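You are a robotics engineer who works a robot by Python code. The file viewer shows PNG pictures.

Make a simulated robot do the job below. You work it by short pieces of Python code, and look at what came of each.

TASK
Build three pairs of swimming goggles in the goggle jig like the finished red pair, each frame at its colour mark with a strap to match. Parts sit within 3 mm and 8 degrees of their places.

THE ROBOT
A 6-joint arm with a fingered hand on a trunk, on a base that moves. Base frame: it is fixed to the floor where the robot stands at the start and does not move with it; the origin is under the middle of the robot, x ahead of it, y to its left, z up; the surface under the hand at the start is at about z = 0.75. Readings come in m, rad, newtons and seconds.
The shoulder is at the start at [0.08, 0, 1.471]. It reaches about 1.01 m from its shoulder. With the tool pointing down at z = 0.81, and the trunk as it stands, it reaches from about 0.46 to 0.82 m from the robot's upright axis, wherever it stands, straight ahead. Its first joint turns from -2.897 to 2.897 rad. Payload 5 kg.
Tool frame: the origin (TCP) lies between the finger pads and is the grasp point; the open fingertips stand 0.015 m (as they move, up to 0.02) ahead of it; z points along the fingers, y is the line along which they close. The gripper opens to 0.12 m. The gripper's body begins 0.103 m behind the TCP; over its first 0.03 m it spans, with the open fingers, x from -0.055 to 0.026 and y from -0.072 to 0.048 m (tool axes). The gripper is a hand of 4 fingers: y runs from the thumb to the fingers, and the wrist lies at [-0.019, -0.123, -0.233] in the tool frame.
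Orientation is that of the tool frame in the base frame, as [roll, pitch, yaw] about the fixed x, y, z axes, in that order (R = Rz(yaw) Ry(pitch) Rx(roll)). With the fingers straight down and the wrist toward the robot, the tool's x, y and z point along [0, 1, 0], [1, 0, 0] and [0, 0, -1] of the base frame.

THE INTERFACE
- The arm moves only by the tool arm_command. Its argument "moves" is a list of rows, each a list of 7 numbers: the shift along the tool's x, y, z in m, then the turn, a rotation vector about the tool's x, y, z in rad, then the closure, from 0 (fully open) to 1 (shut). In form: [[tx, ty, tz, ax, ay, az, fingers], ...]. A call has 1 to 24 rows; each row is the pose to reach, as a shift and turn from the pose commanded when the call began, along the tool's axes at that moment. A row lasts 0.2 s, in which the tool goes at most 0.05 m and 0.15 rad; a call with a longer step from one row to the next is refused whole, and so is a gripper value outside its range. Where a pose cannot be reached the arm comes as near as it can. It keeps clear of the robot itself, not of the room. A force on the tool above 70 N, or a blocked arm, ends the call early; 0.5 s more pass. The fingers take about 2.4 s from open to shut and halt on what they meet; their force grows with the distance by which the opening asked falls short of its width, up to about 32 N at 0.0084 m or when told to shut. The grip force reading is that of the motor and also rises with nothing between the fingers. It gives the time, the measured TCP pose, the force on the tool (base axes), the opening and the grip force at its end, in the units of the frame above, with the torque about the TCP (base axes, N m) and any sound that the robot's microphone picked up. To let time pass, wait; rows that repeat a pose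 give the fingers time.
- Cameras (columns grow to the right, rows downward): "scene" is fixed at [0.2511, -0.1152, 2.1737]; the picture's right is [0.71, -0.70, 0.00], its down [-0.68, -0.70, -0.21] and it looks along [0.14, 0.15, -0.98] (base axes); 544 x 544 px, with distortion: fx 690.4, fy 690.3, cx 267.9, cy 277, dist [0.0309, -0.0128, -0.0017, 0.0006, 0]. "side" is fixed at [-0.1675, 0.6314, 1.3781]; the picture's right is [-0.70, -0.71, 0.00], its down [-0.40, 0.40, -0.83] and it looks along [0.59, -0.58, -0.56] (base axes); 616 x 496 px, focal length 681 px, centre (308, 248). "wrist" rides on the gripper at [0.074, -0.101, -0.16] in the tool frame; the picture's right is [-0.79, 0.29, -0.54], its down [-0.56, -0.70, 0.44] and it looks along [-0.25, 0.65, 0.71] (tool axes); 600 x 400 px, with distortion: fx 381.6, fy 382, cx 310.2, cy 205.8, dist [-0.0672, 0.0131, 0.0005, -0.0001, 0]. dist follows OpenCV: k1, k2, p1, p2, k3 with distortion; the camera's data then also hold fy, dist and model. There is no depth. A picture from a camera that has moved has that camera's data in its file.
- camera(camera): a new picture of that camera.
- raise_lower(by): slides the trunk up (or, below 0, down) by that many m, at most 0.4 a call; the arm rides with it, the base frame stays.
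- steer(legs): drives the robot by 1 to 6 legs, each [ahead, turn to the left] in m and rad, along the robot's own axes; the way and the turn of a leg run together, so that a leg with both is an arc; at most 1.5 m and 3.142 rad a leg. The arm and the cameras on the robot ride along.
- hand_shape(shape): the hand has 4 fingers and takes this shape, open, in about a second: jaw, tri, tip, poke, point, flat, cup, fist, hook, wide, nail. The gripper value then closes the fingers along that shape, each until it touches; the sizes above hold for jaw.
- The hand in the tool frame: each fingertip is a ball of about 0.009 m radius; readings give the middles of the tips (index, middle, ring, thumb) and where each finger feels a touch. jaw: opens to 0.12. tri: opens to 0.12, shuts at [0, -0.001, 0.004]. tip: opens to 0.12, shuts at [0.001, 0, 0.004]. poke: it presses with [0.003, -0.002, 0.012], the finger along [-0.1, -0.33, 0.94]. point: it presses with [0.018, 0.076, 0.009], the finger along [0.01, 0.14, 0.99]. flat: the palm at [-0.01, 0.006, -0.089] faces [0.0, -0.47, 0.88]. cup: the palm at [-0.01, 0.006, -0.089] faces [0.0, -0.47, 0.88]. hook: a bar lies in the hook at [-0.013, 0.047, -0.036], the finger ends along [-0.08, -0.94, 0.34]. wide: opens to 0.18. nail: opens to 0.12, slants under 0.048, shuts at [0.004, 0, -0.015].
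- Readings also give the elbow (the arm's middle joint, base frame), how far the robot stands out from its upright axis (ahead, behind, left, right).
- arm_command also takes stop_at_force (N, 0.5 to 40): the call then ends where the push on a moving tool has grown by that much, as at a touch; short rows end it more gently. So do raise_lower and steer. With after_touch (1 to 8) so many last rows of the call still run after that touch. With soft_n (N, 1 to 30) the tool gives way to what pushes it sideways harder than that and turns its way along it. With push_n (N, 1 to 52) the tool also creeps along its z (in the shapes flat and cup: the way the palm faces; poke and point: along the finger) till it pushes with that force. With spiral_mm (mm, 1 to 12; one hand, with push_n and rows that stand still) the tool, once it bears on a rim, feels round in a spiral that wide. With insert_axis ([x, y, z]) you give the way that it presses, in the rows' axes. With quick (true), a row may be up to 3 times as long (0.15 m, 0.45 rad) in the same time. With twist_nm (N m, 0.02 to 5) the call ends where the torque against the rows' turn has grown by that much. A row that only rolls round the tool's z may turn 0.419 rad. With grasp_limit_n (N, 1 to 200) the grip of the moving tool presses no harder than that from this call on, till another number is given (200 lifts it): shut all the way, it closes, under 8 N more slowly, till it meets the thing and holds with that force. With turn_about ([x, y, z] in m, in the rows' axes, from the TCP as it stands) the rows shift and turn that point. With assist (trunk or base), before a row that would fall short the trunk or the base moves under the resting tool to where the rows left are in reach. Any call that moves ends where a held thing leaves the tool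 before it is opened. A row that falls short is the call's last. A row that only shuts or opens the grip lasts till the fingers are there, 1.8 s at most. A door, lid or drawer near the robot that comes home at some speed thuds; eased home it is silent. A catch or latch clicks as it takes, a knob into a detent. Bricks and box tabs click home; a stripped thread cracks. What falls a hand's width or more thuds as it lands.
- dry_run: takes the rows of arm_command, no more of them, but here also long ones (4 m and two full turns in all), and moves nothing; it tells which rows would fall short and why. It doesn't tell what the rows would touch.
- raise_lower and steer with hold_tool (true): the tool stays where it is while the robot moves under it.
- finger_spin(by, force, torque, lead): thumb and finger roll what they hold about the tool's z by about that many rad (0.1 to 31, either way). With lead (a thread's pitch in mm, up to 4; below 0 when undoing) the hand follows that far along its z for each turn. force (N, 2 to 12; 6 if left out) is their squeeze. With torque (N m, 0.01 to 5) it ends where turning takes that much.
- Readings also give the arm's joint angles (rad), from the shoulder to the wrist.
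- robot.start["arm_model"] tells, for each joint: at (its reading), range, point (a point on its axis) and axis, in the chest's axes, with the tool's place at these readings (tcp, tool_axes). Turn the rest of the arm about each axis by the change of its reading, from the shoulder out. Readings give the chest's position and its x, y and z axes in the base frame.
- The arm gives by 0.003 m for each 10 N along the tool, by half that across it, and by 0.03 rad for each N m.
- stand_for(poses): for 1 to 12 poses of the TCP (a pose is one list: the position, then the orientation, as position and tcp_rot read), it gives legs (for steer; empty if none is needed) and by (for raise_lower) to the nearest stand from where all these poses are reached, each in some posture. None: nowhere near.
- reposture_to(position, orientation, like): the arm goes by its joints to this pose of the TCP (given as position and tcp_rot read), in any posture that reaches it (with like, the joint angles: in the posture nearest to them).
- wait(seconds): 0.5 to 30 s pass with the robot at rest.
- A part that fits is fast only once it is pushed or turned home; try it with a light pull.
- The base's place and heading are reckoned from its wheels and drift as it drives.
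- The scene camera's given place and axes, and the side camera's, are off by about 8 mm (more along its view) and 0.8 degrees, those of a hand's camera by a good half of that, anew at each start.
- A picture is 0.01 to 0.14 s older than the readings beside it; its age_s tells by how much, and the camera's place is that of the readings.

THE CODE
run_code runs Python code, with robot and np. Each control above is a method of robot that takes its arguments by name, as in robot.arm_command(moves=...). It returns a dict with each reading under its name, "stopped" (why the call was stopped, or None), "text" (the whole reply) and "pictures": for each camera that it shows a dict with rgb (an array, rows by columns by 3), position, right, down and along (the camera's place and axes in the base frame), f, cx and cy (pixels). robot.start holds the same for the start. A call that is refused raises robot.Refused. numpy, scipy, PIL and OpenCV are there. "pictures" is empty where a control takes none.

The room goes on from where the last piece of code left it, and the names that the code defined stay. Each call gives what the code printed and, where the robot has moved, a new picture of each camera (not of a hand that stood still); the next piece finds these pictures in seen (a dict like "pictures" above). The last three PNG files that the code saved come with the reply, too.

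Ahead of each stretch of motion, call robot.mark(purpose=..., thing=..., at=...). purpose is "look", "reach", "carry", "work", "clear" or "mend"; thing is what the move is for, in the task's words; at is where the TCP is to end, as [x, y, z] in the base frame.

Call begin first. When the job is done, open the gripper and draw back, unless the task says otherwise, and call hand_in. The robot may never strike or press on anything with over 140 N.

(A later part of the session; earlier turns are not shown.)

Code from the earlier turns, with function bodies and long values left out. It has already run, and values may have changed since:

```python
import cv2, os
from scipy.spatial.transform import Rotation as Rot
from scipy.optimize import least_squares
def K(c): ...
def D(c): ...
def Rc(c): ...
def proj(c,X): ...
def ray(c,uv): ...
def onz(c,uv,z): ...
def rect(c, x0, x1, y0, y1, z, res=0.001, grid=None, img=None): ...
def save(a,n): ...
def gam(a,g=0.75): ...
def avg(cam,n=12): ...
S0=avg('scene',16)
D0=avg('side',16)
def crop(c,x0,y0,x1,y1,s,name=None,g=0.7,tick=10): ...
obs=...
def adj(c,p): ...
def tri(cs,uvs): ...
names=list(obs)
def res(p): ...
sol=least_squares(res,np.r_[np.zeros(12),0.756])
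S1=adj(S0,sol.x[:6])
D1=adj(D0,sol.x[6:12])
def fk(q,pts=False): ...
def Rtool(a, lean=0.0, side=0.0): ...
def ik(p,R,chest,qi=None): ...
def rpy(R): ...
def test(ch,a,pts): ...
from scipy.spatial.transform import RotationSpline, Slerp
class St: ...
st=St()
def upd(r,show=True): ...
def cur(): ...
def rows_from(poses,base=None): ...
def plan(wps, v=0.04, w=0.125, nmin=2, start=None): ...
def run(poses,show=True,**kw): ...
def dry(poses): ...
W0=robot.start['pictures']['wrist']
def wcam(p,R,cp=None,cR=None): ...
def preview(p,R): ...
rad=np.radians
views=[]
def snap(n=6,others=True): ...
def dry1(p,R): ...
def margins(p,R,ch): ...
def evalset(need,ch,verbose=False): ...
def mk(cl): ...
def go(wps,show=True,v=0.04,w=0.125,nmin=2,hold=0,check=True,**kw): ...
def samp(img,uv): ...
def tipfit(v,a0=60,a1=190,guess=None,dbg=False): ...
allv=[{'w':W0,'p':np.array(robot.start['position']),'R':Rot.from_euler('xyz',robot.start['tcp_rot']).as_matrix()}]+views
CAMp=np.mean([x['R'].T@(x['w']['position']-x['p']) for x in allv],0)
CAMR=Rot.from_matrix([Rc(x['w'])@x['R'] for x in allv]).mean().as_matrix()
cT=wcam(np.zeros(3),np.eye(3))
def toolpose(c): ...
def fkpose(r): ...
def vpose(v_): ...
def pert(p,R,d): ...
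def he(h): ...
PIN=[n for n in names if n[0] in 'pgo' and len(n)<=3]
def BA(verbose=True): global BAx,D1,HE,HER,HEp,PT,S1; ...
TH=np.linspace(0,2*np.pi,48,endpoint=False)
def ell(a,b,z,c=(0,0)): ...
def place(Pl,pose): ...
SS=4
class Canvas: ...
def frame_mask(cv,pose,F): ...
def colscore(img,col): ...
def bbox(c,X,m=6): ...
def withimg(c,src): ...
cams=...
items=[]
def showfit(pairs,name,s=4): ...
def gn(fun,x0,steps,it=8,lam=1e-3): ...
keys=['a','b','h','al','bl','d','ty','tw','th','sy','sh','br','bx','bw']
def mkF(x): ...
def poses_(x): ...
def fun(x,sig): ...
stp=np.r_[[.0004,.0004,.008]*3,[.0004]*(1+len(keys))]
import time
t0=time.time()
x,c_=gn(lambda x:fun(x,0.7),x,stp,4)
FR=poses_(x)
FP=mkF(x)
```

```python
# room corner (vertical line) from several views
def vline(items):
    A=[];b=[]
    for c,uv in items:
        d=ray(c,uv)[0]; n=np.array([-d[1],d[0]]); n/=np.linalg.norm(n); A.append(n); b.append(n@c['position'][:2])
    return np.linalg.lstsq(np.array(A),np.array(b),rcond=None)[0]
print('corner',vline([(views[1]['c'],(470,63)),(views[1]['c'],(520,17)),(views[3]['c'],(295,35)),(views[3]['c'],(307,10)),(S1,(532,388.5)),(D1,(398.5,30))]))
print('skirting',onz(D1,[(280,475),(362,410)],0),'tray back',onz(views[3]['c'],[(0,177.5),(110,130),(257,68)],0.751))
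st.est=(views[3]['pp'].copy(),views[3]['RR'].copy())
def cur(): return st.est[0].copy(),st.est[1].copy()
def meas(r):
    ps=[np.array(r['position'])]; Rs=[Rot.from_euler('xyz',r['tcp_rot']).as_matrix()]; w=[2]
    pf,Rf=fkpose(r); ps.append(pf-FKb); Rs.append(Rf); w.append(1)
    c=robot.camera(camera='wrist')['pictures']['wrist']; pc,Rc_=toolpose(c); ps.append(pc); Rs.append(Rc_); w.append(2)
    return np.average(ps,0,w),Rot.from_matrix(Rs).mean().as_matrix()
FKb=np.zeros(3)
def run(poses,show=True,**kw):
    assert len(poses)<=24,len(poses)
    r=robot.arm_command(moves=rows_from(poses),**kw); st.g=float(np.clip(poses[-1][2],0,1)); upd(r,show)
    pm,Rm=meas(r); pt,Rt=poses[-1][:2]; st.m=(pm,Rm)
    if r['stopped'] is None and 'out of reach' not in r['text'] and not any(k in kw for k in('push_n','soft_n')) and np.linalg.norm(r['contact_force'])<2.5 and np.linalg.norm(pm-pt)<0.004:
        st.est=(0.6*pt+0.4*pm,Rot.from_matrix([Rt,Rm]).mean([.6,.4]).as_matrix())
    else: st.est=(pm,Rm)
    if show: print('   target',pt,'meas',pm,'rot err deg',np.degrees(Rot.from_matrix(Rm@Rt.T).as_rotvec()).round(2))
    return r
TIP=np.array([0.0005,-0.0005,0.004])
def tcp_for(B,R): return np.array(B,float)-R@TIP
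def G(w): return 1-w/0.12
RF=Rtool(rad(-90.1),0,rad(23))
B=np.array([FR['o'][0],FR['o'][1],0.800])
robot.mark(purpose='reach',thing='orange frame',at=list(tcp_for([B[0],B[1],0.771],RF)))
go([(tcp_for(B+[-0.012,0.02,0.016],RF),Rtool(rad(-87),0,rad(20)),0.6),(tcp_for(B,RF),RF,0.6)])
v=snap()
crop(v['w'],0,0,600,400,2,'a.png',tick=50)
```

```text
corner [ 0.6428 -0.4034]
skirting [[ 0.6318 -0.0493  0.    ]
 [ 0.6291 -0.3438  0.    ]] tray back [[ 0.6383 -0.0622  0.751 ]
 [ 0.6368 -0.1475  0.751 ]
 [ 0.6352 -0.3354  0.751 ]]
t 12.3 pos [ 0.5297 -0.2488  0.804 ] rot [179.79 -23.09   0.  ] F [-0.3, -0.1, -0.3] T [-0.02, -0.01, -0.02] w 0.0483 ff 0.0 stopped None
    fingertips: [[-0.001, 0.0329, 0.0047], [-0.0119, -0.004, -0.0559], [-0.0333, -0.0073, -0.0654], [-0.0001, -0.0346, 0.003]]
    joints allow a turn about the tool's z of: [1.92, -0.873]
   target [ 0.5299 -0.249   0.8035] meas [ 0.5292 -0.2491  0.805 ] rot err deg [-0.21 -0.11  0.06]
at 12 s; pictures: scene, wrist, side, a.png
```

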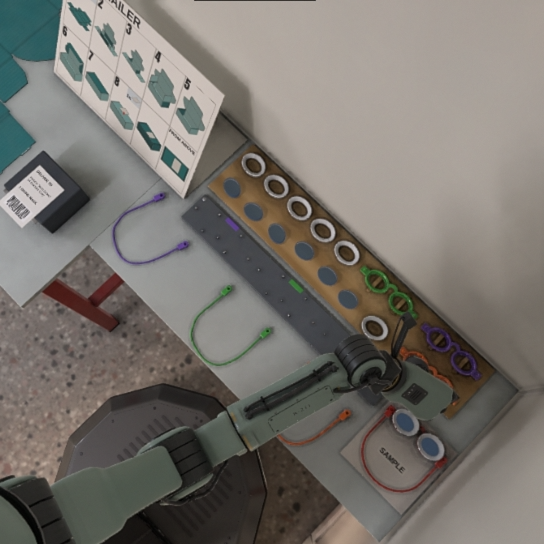

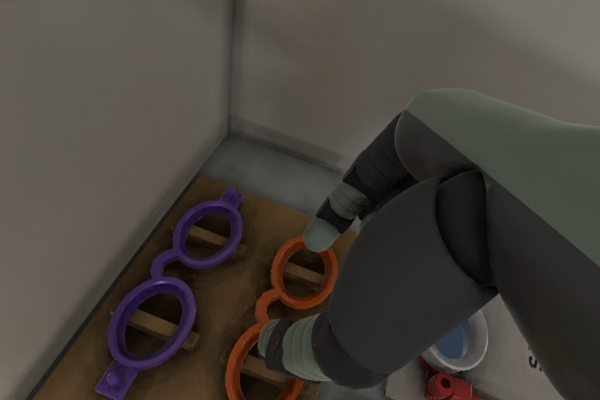

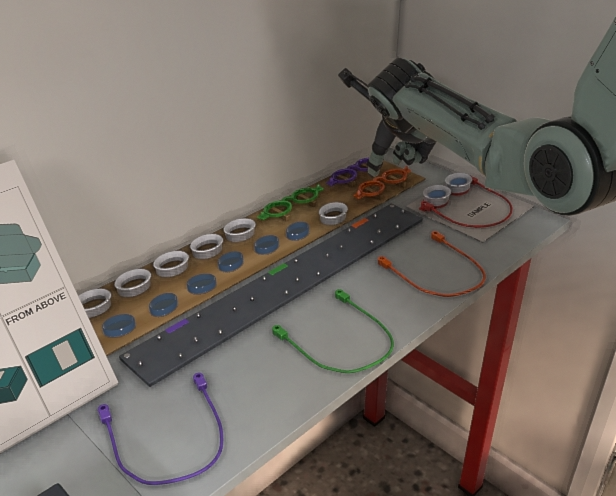

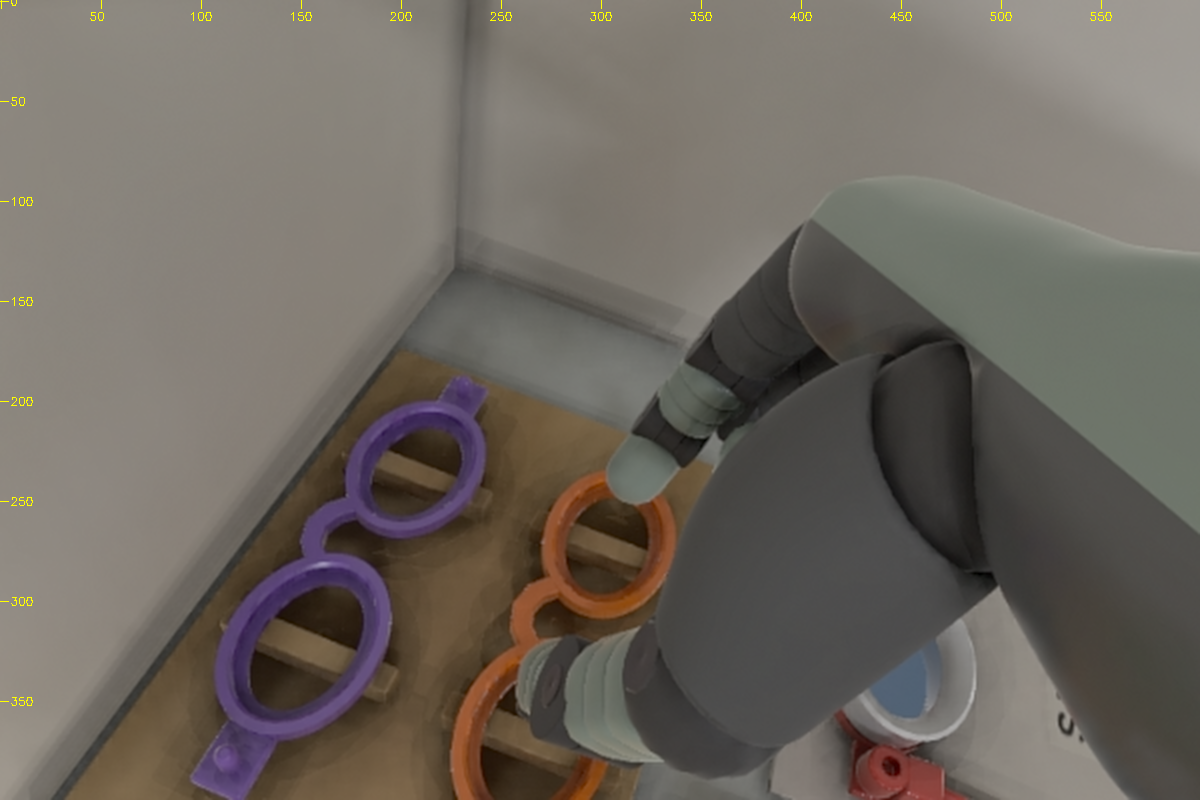

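```python
def handmask(c,p,R,tips,extra=0):
    # static part plus moving fingers, drawn generously
    m=np.zeros((400,600),np.uint8)
    cv2.fillPoly(m,[np.array([(600,120),(460,84),(405,94),(345,165),(330,200),(362,200),(340,250),(325,300),(305,330),(315,385),(365,395),(400,385),(500,298),(555,400),(600,400)])],1)
    cT=wcam(np.zeros(3),np.eye(3),HEp,HER)
    ui=proj(cT,tips[0])+[2,-3]; ut=proj(cT,tips[3])
    cv2.line(m,tuple(map(int,ui)),(365,180),1,38+extra); cv2.line(m,tuple(map(int,ut)),(335,348),1,48+extra); cv2.line(m,tuple(map(int,ut*.6+np.array([335,348])*.4+[0,8])),(335,348),1,72+extra)
    return m
def fitcam(v_,objs,dof=6,sigs=(2.5,0.8),show='b.png',occ=None):
    # objs: list of (maskfn(cv), colour, pts for box); returns the corrected tool pose
    p,R=vpose(v_); src=v_['w']; hm=handmask(src,p,R,v_['tips'])
    if occ is not None: hm=np.maximum(hm,occ)
    def cam(d):
        pp,RR=pert(p,R,np.r_[d,np.zeros(6-len(d))]); return withimg(wcam(pp,RR,HEp,HER),src)
    its=[]
    for fn,col,pts in objs:
        b=bbox(cam(np.zeros(6)),pts,10); its.append((fn,b,(colscore(src['rgbf'],col) if isinstance(col,str) else col)[b[1]:b[3],b[0]:b[2]],1-hm[b[1]:b[3],b[0]:b[2]]))
    def f(d,sig):
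        c=cam(d); out=[]
        for fn,b,sc,wt in its:
            cv=Canvas(c,b); out.append(cv2.GaussianBlur((cv.down(fn(cv))-sc)*wt,(0,0),sig).ravel())
        return np.concatenate(out+[d/np.array([.003,.003,.003,.002,.002,.002])[:len(d)]])
    d=np.zeros(dof)
    for sg in sigs: d,c_=gn(lambda d:f(d,sg),d,[.0003,.0003,.0003,.002,.002,.002][:dof],5)
    c=cam(d)
    if show: showfit([(Canvas(c,b),fn(Canvas(c,b))) for fn,b,sc,wt in its],show)
    return d,c
def fobj(k): return (lambda cv:frame_mask(cv,FR[k],FP)),k,place(np.array([(x,y,z) for x in(-.024,.024) for y in(-.078,.078) for z in(0,.012)]),FR[k])
d,c=fitcam(v,[fobj('p'),fobj('o')]); print(d, vpose(v)[0]+d[:3])
d3,c3=fitcam(v,[fobj('p'),fobj('o')],3,show=None); print(d3)
f=tipfit(v,guess=(318,235),a0=30,a1=200); v['tipuv']=f[0][:2]; print(f[0],f[1],proj(wcam(np.zeros(3),np.eye(3),HEp,HER),v['tips'][[0,3]]))
crop(v['w'],400,300,510,400,9,'a.png',g=0.55)
crop(v['w'],235,205,355,400,6,'c.png',g=0.55)
```

```text
[ 0.0001 -0.0017 -0.0004 -0.0013 -0.0003  0.0044] [ 0.5292 -0.2509  0.8045]
[ 0.     -0.0015 -0.0004]
[317.5365 236.5219  15.2304] 15.252602546105441 [[319.3367 236.5149]
 [279.9873 342.4992]]
at 12 s; pictures: b.png, a.png, c.png
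```

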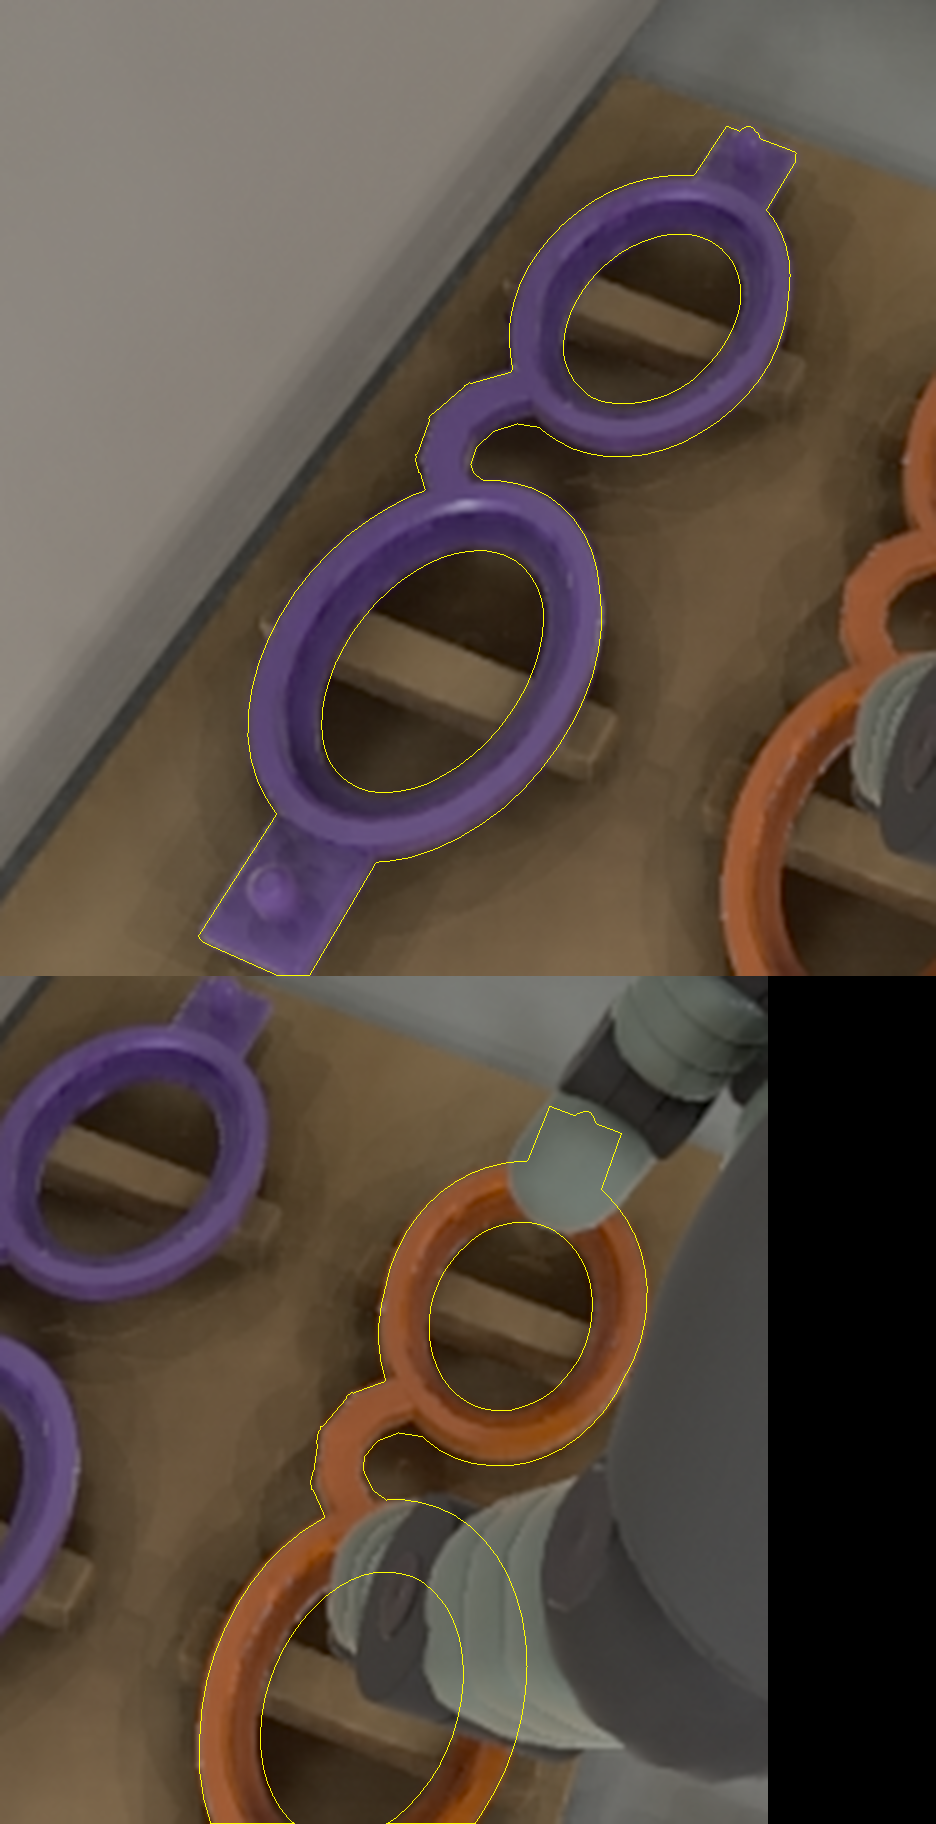

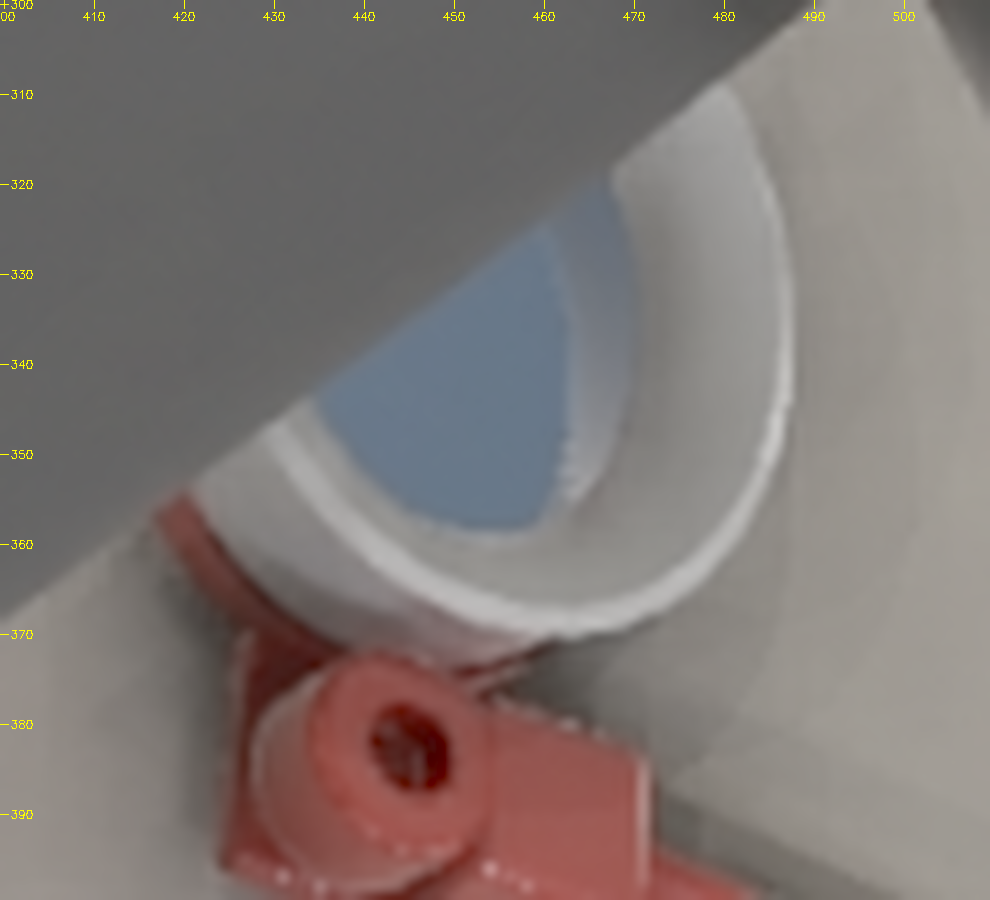

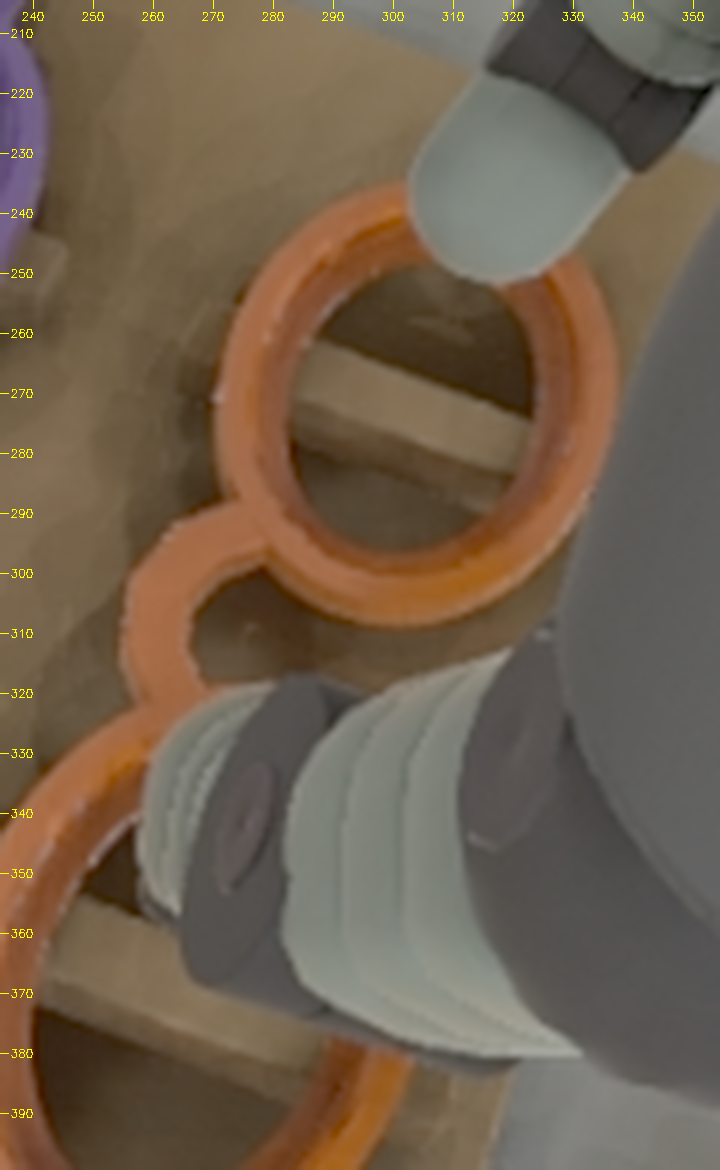

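```python
p,R=vpose(v); st.est=(p+d3,st.est[1])
def line(p1,R1,g1,steps):
    # rows from the current estimate to p1, at the given fractions
    p0,R0=cur(); sl=Slerp([0,1],Rot.from_matrix([R0,R1]))
    return [(p0+(np.array(p1)-p0)*s,sl(s).as_matrix(),st.g+(g1-st.g)*s) for s in steps]
def descend(pxy,R,z_fast,z_end,g=None,fast=0.005,slow=0.001):
    g=st.g if g is None else g
    p0,R0=cur(); n=max(1,int(np.ceil((p0[2]-z_fast)/fast))); sl=Slerp([0,1],Rot.from_matrix([R0,R])); out=[]
    for i in range(1,n+1):
        s=i/n; sx=min(1,s*1.6)
        out.append((np.r_[p0[:2]+(np.array(pxy[:2])-p0[:2])*sx,p0[2]+(z_fast-p0[2])*s],sl(sx).as_matrix(),st.g+(g-st.g)*sx))
    m=int(np.ceil((z_fast-z_end)/slow-1e-6))
    for i in range(1,m+1): out.append((np.r_[pxy[:2],z_fast+(z_end-z_fast)*i/m],R,g))
    return out
T=tcp_for([FR['o'][0],FR['o'][1],0.7702],RF); print(T)
r=run(descend(T,RF,T[2]+0.004,T[2]-0.005),stop_at_force=2.0); print(r['text'])
v=snap()
d3,c3=fitcam(v,[fobj('p'),fobj('o')],3); print(d3,vpose(v)[0]+d3)
```

```text
[ 0.5299 -0.249   0.7737]
t 14.2 pos [ 0.5317 -0.2464  0.7808] rot [179.68 -23.09   0.06] F [0.3, 0.0, 0.6] T [0.03, -0.01, 0.0] w 0.0483 ff 0.1 stopped stopped in row 7: the force on the tool changed by as much as was asked; the commanded pose now lies on the row's line, as far along as the tool got
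    fingertips: [[-0.001, 0.0329, 0.0047], [-0.0119, -0.004, -0.0559], [-0.0333, -0.0073, -0.0654], [-0.0001, -0.0346, 0.003]]
    joints allow a turn about the tool's z of: [1.92, -0.698]
    stopped in row 7: the force on the tool changed by as much as was asked; the commanded pose now lies on the row's line, as far along as the tool got
   target [ 0.5299 -0.249   0.7687] meas [ 0.5314 -0.247   0.7803] rot err deg [-0.25 -0.09  0.08]
t: 14.2
position: [0.5317, -0.2464, 0.7808]
tcp_rot: [3.136, -0.403, 0.001]
contact_force: [0.3, 0.0, 0.6]
torque: [0.03, -0.01, 0.0]
gripper_width: 0.0483
finger_force: 0.1
shape: tip
fingertips: [[-0.001, 0.0329, 0.0047], [-0.0119, -0.004, -0.0559], [-0.0333, -0.0073, -0.0654], [-0.0001, -0.0346, 0.003]]
joint angles: [0.269, 0.227, 0.0, 1.278, -0.621, -1.037, 1.634]
elbow: [0.0993, -0.0358, 1.0474]
joints allow a turn about the tool's z of: [1.92, -0.698]
trunk travel left (down, up): [-0.715, 0.125]
robot x, y, heading: [-0.104, 0.0012, 0.003]
stands out: [0.654, 0.296, 0.338, 0.338]
chest position: [-0.1059, -0.0001, 1.4359]
chest axes: [[1.0, 0.0012, 0.0001], [-0.0012, 1.0, 0.0], [-0.0001, 0.0, 1.0]]
stopped in row 7: the force on the tool changed by as much as was asked; the commanded pose now lies on the row's line, as far along as the tool got
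[ 0.0001 -0.0012 -0.001 ] [ 0.5314 -0.2485  0.7791]
at 14 s; pictures: scene, wrist, side
```

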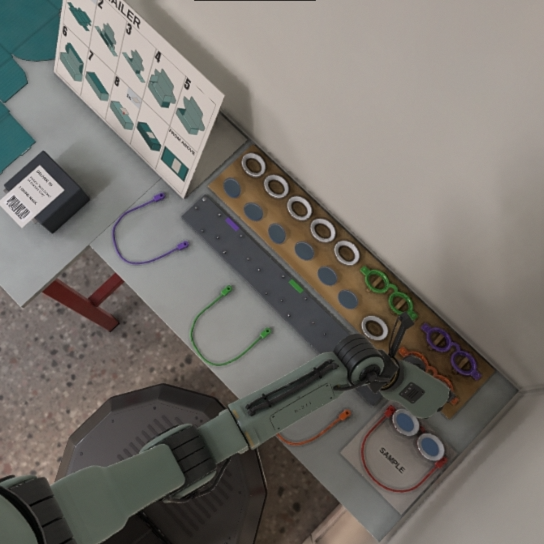

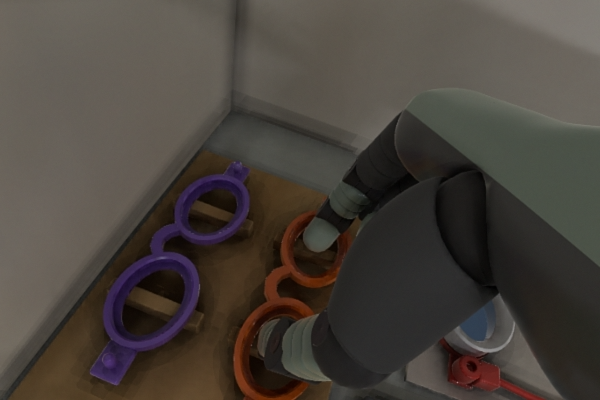

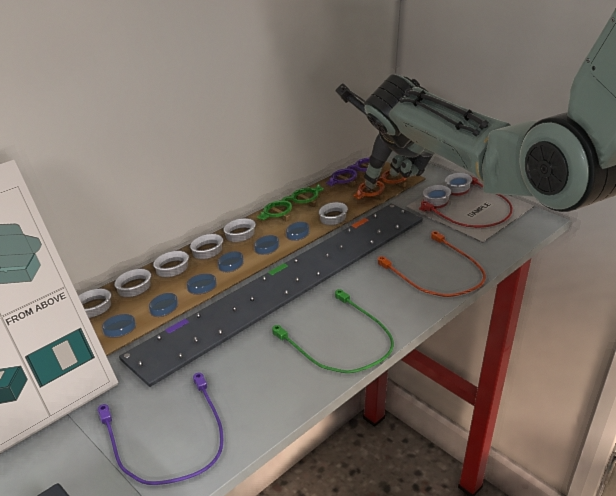

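```python
def overlay(c,box,s,circles=(),lines=(),pts=(),g=0.6,tick=10):
    o=crop(c,*box,s,None,g,tick); b=np.array(box[:2])
    f=lambda X:((proj(c,X)-b+.5)*s)
    for X,r in circles:
        u=f(np.array(X)); cv2.circle(o,tuple(np.round(u*16).astype(int)),int(16*s*c['f']*r/np.linalg.norm(X-c['position'])),(0,255,255),1,cv2.LINE_AA,4)
    for L in lines: cv2.polylines(o,[np.round(f(np.array(L))*16).astype(np.int32)],True,(255,255,0),1,cv2.LINE_AA,4)
    for X in pts: cv2.drawMarker(o,tuple(np.round(f(np.array(X))).astype(int)),(255,0,255),cv2.MARKER_CROSS,9,1)
    return o
p,R=vpose(v); p=p+d3
balls=[(p+R@t,0.009) for t in v['tips'][[0,3]]]; print(balls)
rings=[place(ell(FP['a'],FP['b'],.006,(0,s*.033)),FR['o']) for s in(1,-1)]
save(overlay(withimg(D1,v['d']),(340,130,440,210),12,balls,rings),'a.png')
save(overlay(c3,(225,200,365,400),5,balls,rings),'b.png')
crop(v['w'],430,300,550,400,9,'c.png',g=0.55)
```

```text
[(array([ 0.5323, -0.2814,  0.7745]), 0.009), (array([ 0.5324, -0.2139,  0.7762]), 0.009)]
at 14 s; pictures: a.png, b.png, c.png
```

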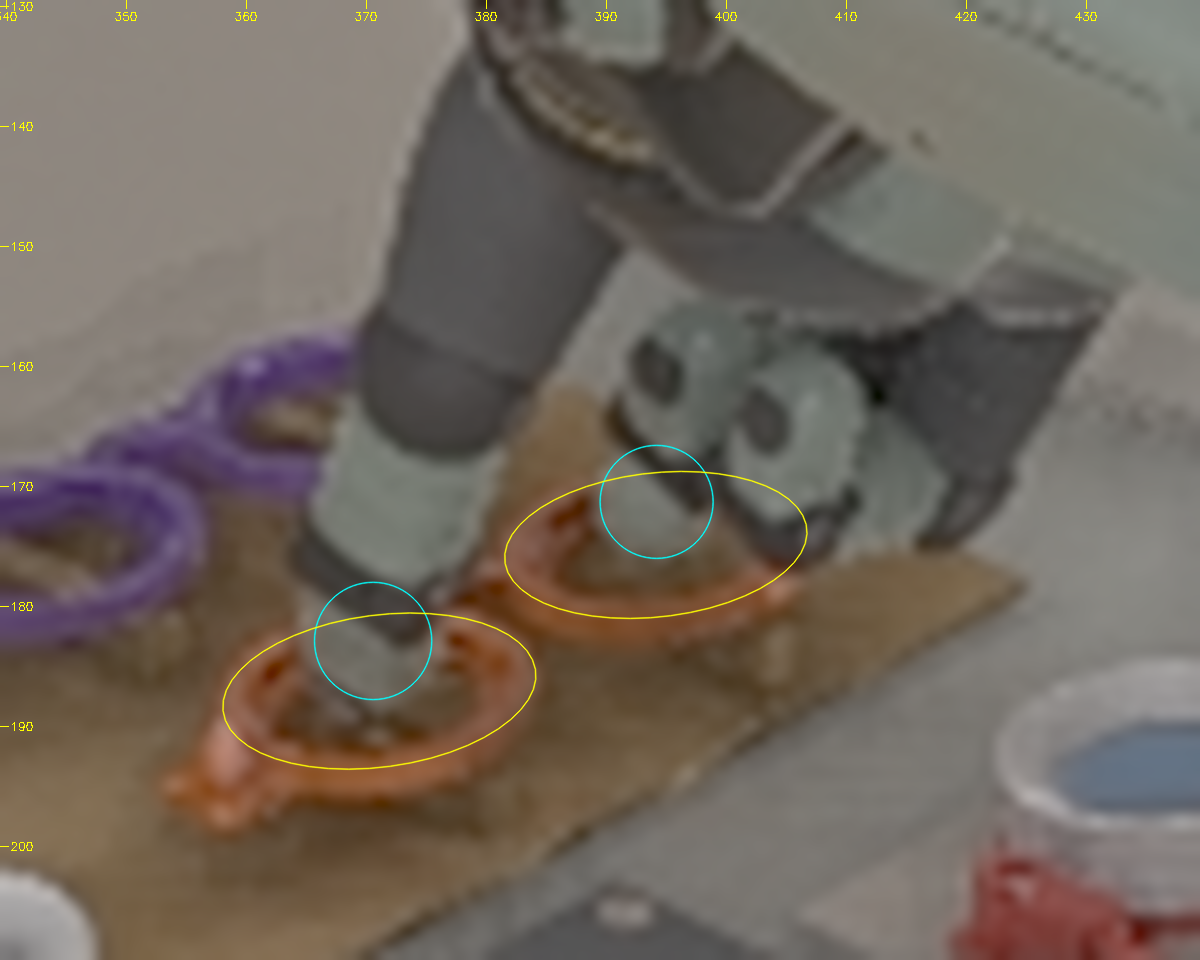

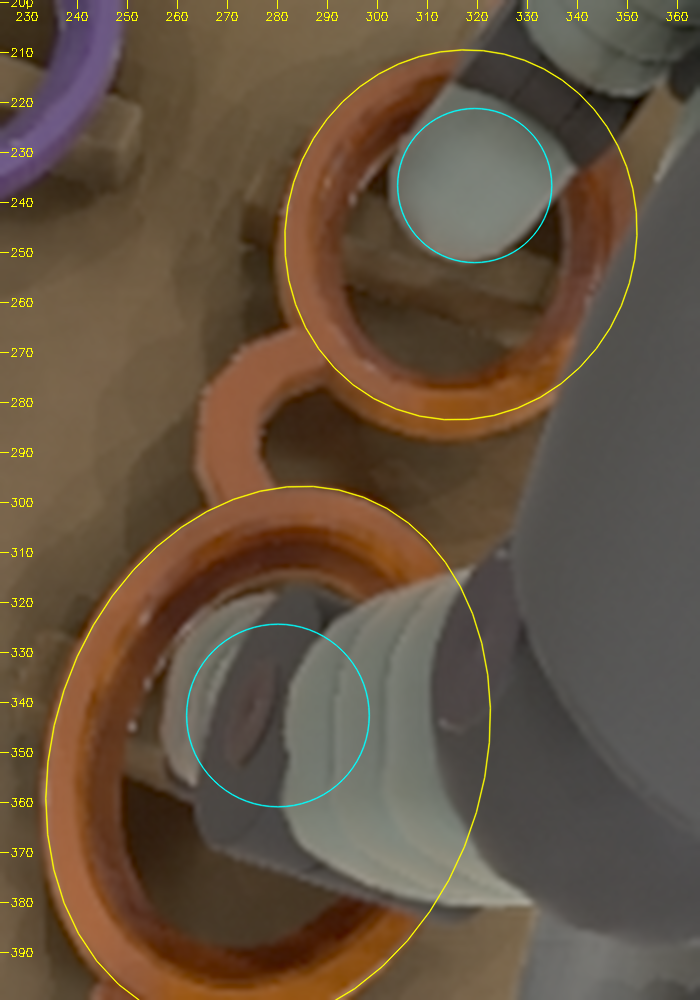

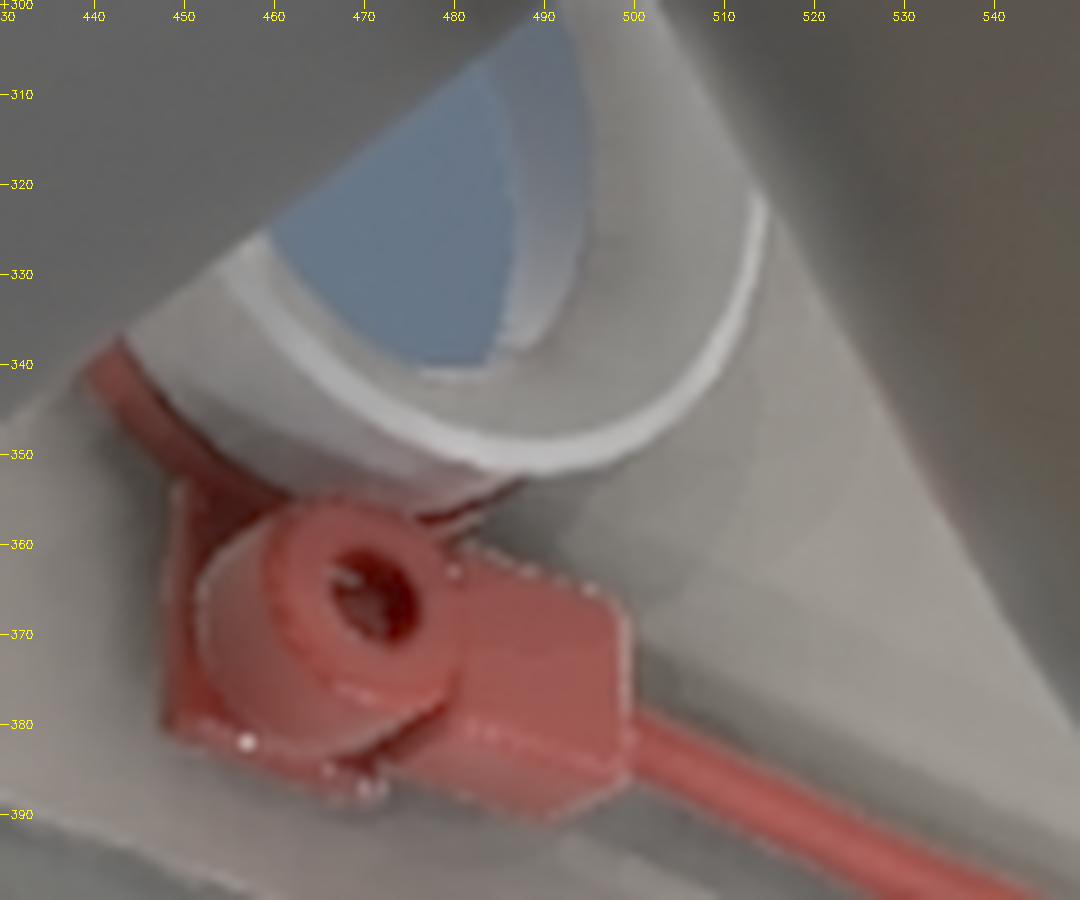

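```python
st.est=(p,st.est[1])
T2=T+[0.0003,0,0]
r=run(descend(T2,RF,p[2]-0.001,T[2]-0.004),stop_at_force=2.5)
v=snap()
d3,c3=fitcam(v,[fobj('p'),fobj('o')],3,show=None); p,R=vpose(v); p=p+d3; print(d3,p)
balls=[(p+R@t,0.009) for t in v['tips'][[0,3]]]; print(balls)
save(overlay(withimg(D1,v['d']),(340,150,420,210),12,balls,rings),'a.png')
save(overlay(c3,(225,200,365,400),5,balls,rings),'b.png')
```

```text
t 15.4 pos [ 0.5305 -0.2474  0.7803] rot [-179.74  -22.69   -0.11] F [0.9, -0.1, 1.7] T [0.07, -0.03, 0.0] w 0.0486 ff 0.1 stopped stopped in row 3: the force on the tool changed by as much as was asked; the commanded pose now lies on the row's line, as far along as the tool got
    fingertips: [[-0.001, 0.0329, 0.0047], [-0.0119, -0.004, -0.0559], [-0.0333, -0.0073, -0.0654], [-0.0001, -0.0346, 0.003]]
    touch: [-, -, -, [-0.0069, -0.0363, 0.014]]
    joints allow a turn about the tool's z of: [1.92, -0.698]
    stopped in row 3: the force on the tool changed by as much as was asked; the commanded pose now lies on the row's line, as far along as the tool got
   target [ 0.5302 -0.249   0.7697] meas [ 0.5299 -0.2473  0.7803] rot err deg [0.24 0.28 0.05]
[-0.     -0.0017 -0.0012] [ 0.5296 -0.249   0.7791]
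[(array([ 0.5305, -0.2819,  0.7742]), 0.009), (array([ 0.5307, -0.2144,  0.7764]), 0.009)]
at 15 s; pictures: scene, wrist, side, a.png, b.png
```

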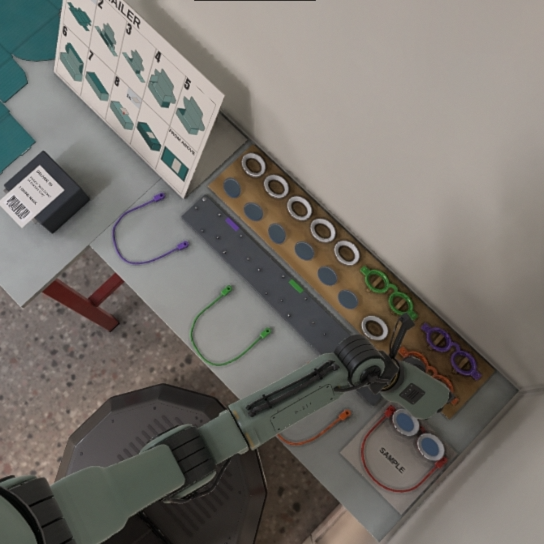

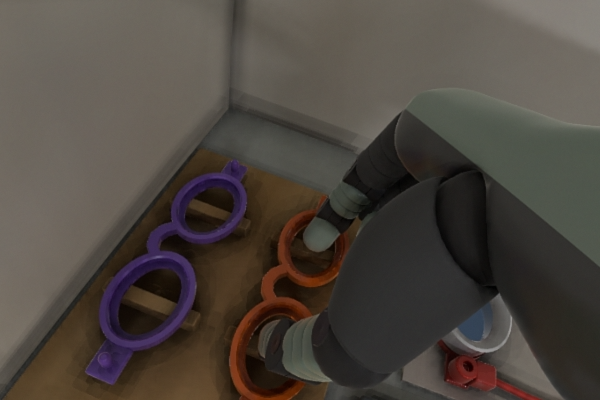

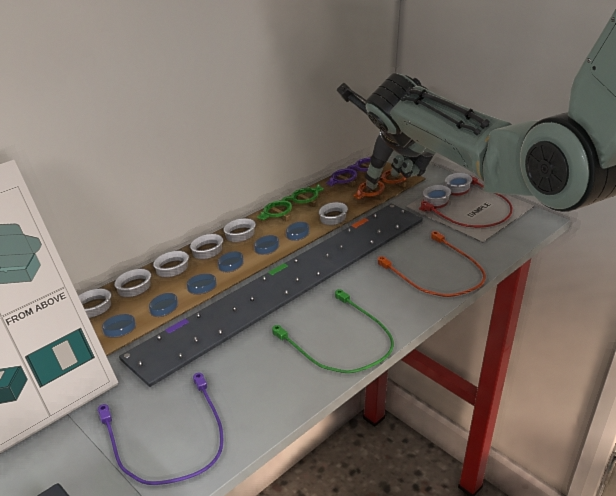

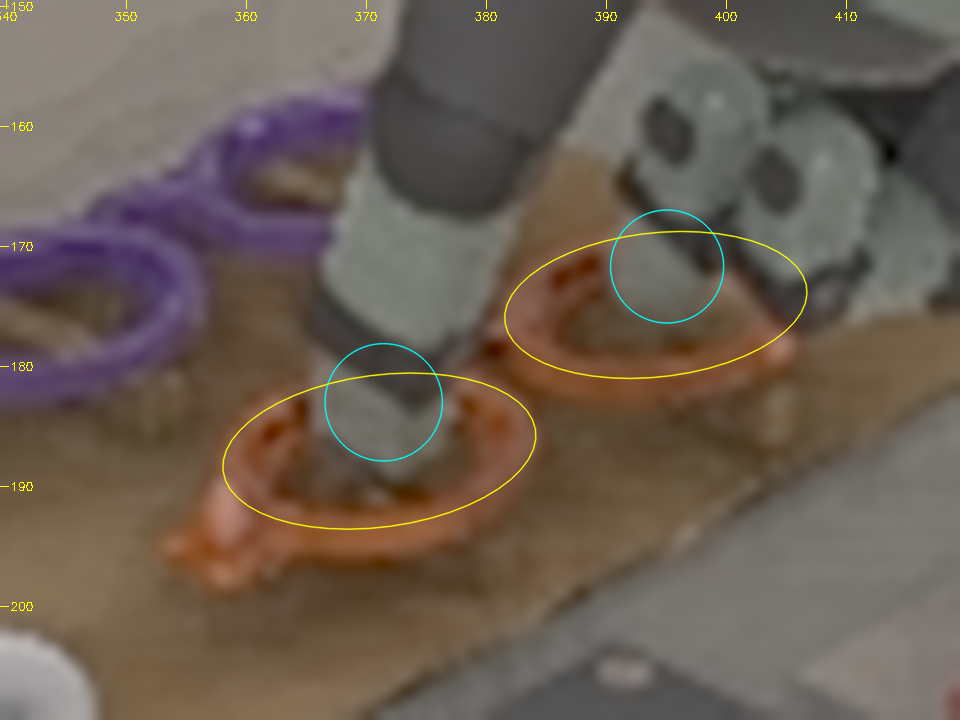

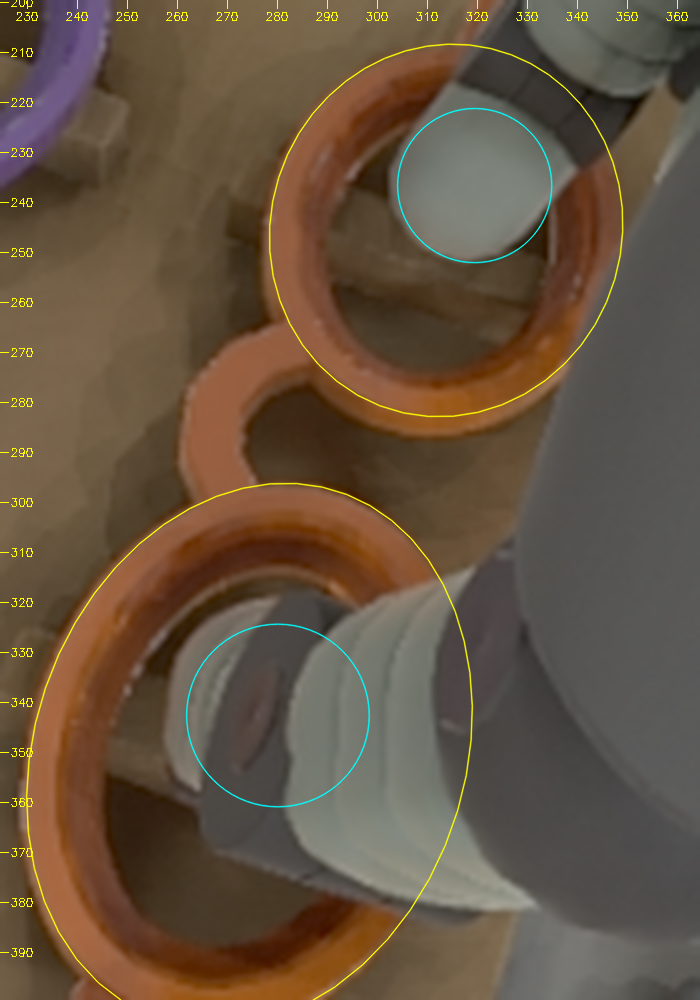

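```python
st.est=(p,RF)   # pose in the camera-calibrated frame
ZC=p[2]
pg=np.array([0.5300,-0.2492,ZC-0.0018])
poses=[(np.r_[pg[:2],ZC+0.0006],RF,0.66),(np.r_[pg[:2],ZC+0.0006],RF,0.75),(np.r_[pg[:2],ZC-0.0006],RF,0.765),(pg,RF,0.765),(pg,RF,1.0),(pg,RF,1.0),(pg,RF,1.0)]
r=run(poses,grasp_limit_n=8)
v=snap()
d3,c3=fitcam(v,[fobj('p')],3,show=None); p,R=vpose(v); p=p+d3; print(d3,p)
balls=[(p+R@t,0.009) for t in v['tips'][[0,3]]]; print(balls)
save(overlay(withimg(D1,v['d']),(340,150,420,210),12,balls,rings),'a.png')
save(overlay(c3,(225,180,365,400),5,balls,rings),'b.png')
```

```text
t 19.3 pos [ 0.5304 -0.2469  0.7784] rot [-179.85  -22.8     0.  ] F [1.1, -0.5, 2.7] T [-0.04, -0.03, 0.01] w 0.0127 ff 5.5 stopped None
    mean force: [0.11, 0.46, 2.15]
    fingertips: [[0.0018, 0.0118, 0.0046], [-0.0116, -0.0042, -0.0629], [-0.0329, -0.0074, -0.0725], [-0.0008, -0.0143, 0.0037]]
    touch: [[-0.0015, 0.0087, 0.011], -, -, [-0.0008, -0.0095, 0.0091]]
    joints allow a turn about the tool's z of: [1.92, -0.698]
   target [ 0.53   -0.2492  0.7773] meas [ 0.5297 -0.247   0.7786] rot err deg [0.1  0.21 0.2 ]
[ 0.0005 -0.0019 -0.0008] [ 0.5299 -0.2489  0.7779]
[(array([ 0.5334, -0.2607,  0.7743]), 0.009), (array([ 0.5306, -0.2346,  0.7742]), 0.009)]
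at 19 s; pictures: scene, wrist, side, a.png, b.png
```

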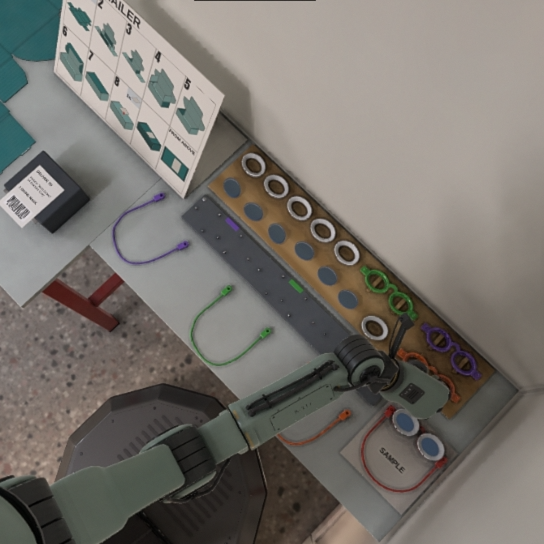

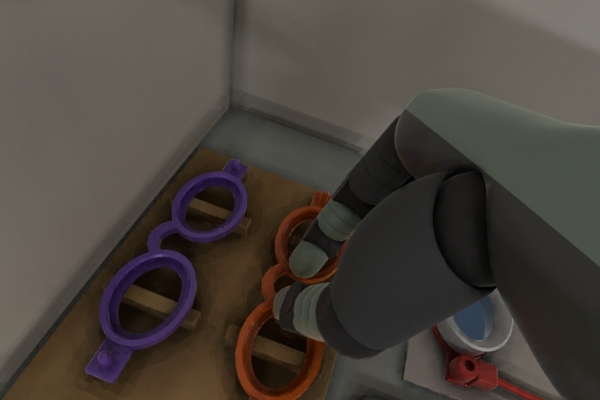

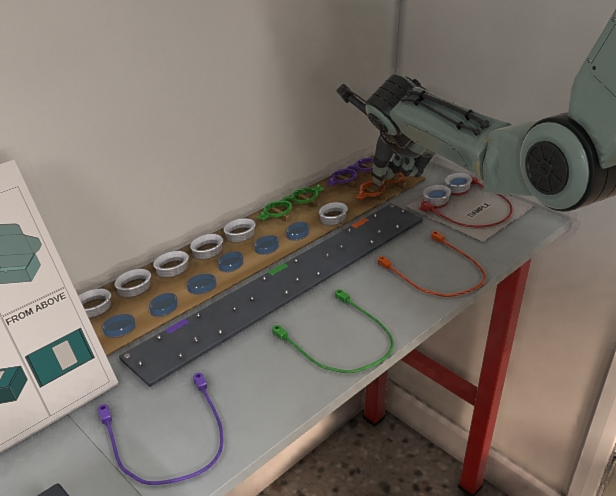

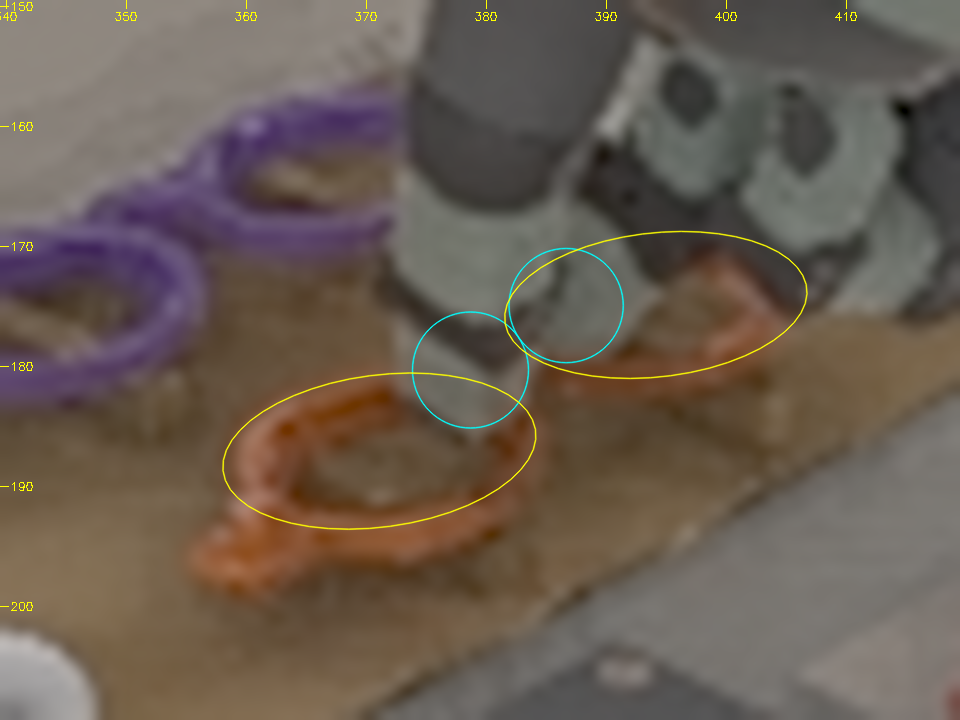

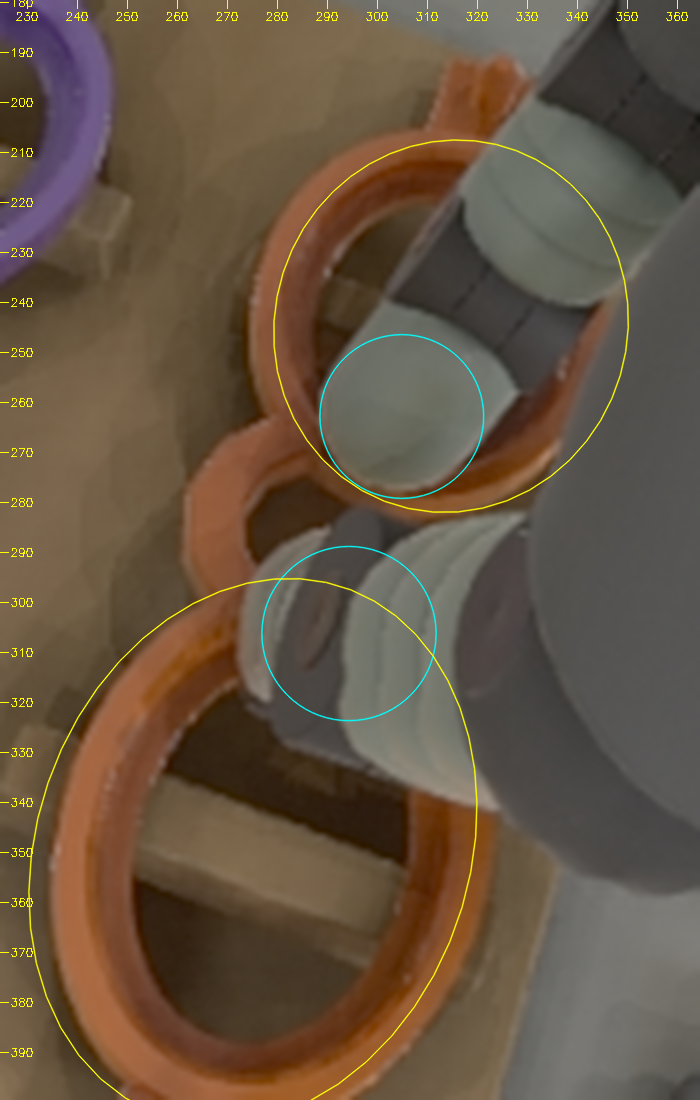

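```python
v4=views[4]; d,c4=fitcam(v4,[fobj('p')],6,show=None)
def ringlines(pose,s,prof): return [place(ell(a,b,z,(0,s*.033)),pose) for a,b,z in prof]
prof=[(.027,.0205,.006),(.0238,.0173,.006),(.019,.013,.0015)]
save(overlay(c4,(95,268,205,378),11,g=0.5),'a.png')
save(overlay(c4,(95,268,205,378),11,(),ringlines(FR['p'],1,prof),g=0.5),'b.png')
o1=overlay(views[2]['c'],(212,100,290,150),14,g=0.55); o2=overlay(views[2]['c'],(212,100,290,150),14,(),ringlines(FR['g'],1,prof+[(.027,.0205,0)]),g=0.55)
save(np.vstack([o1,o2]),'c.png')
```

```text
at 19 s; pictures: a.png, b.png, c.png
```

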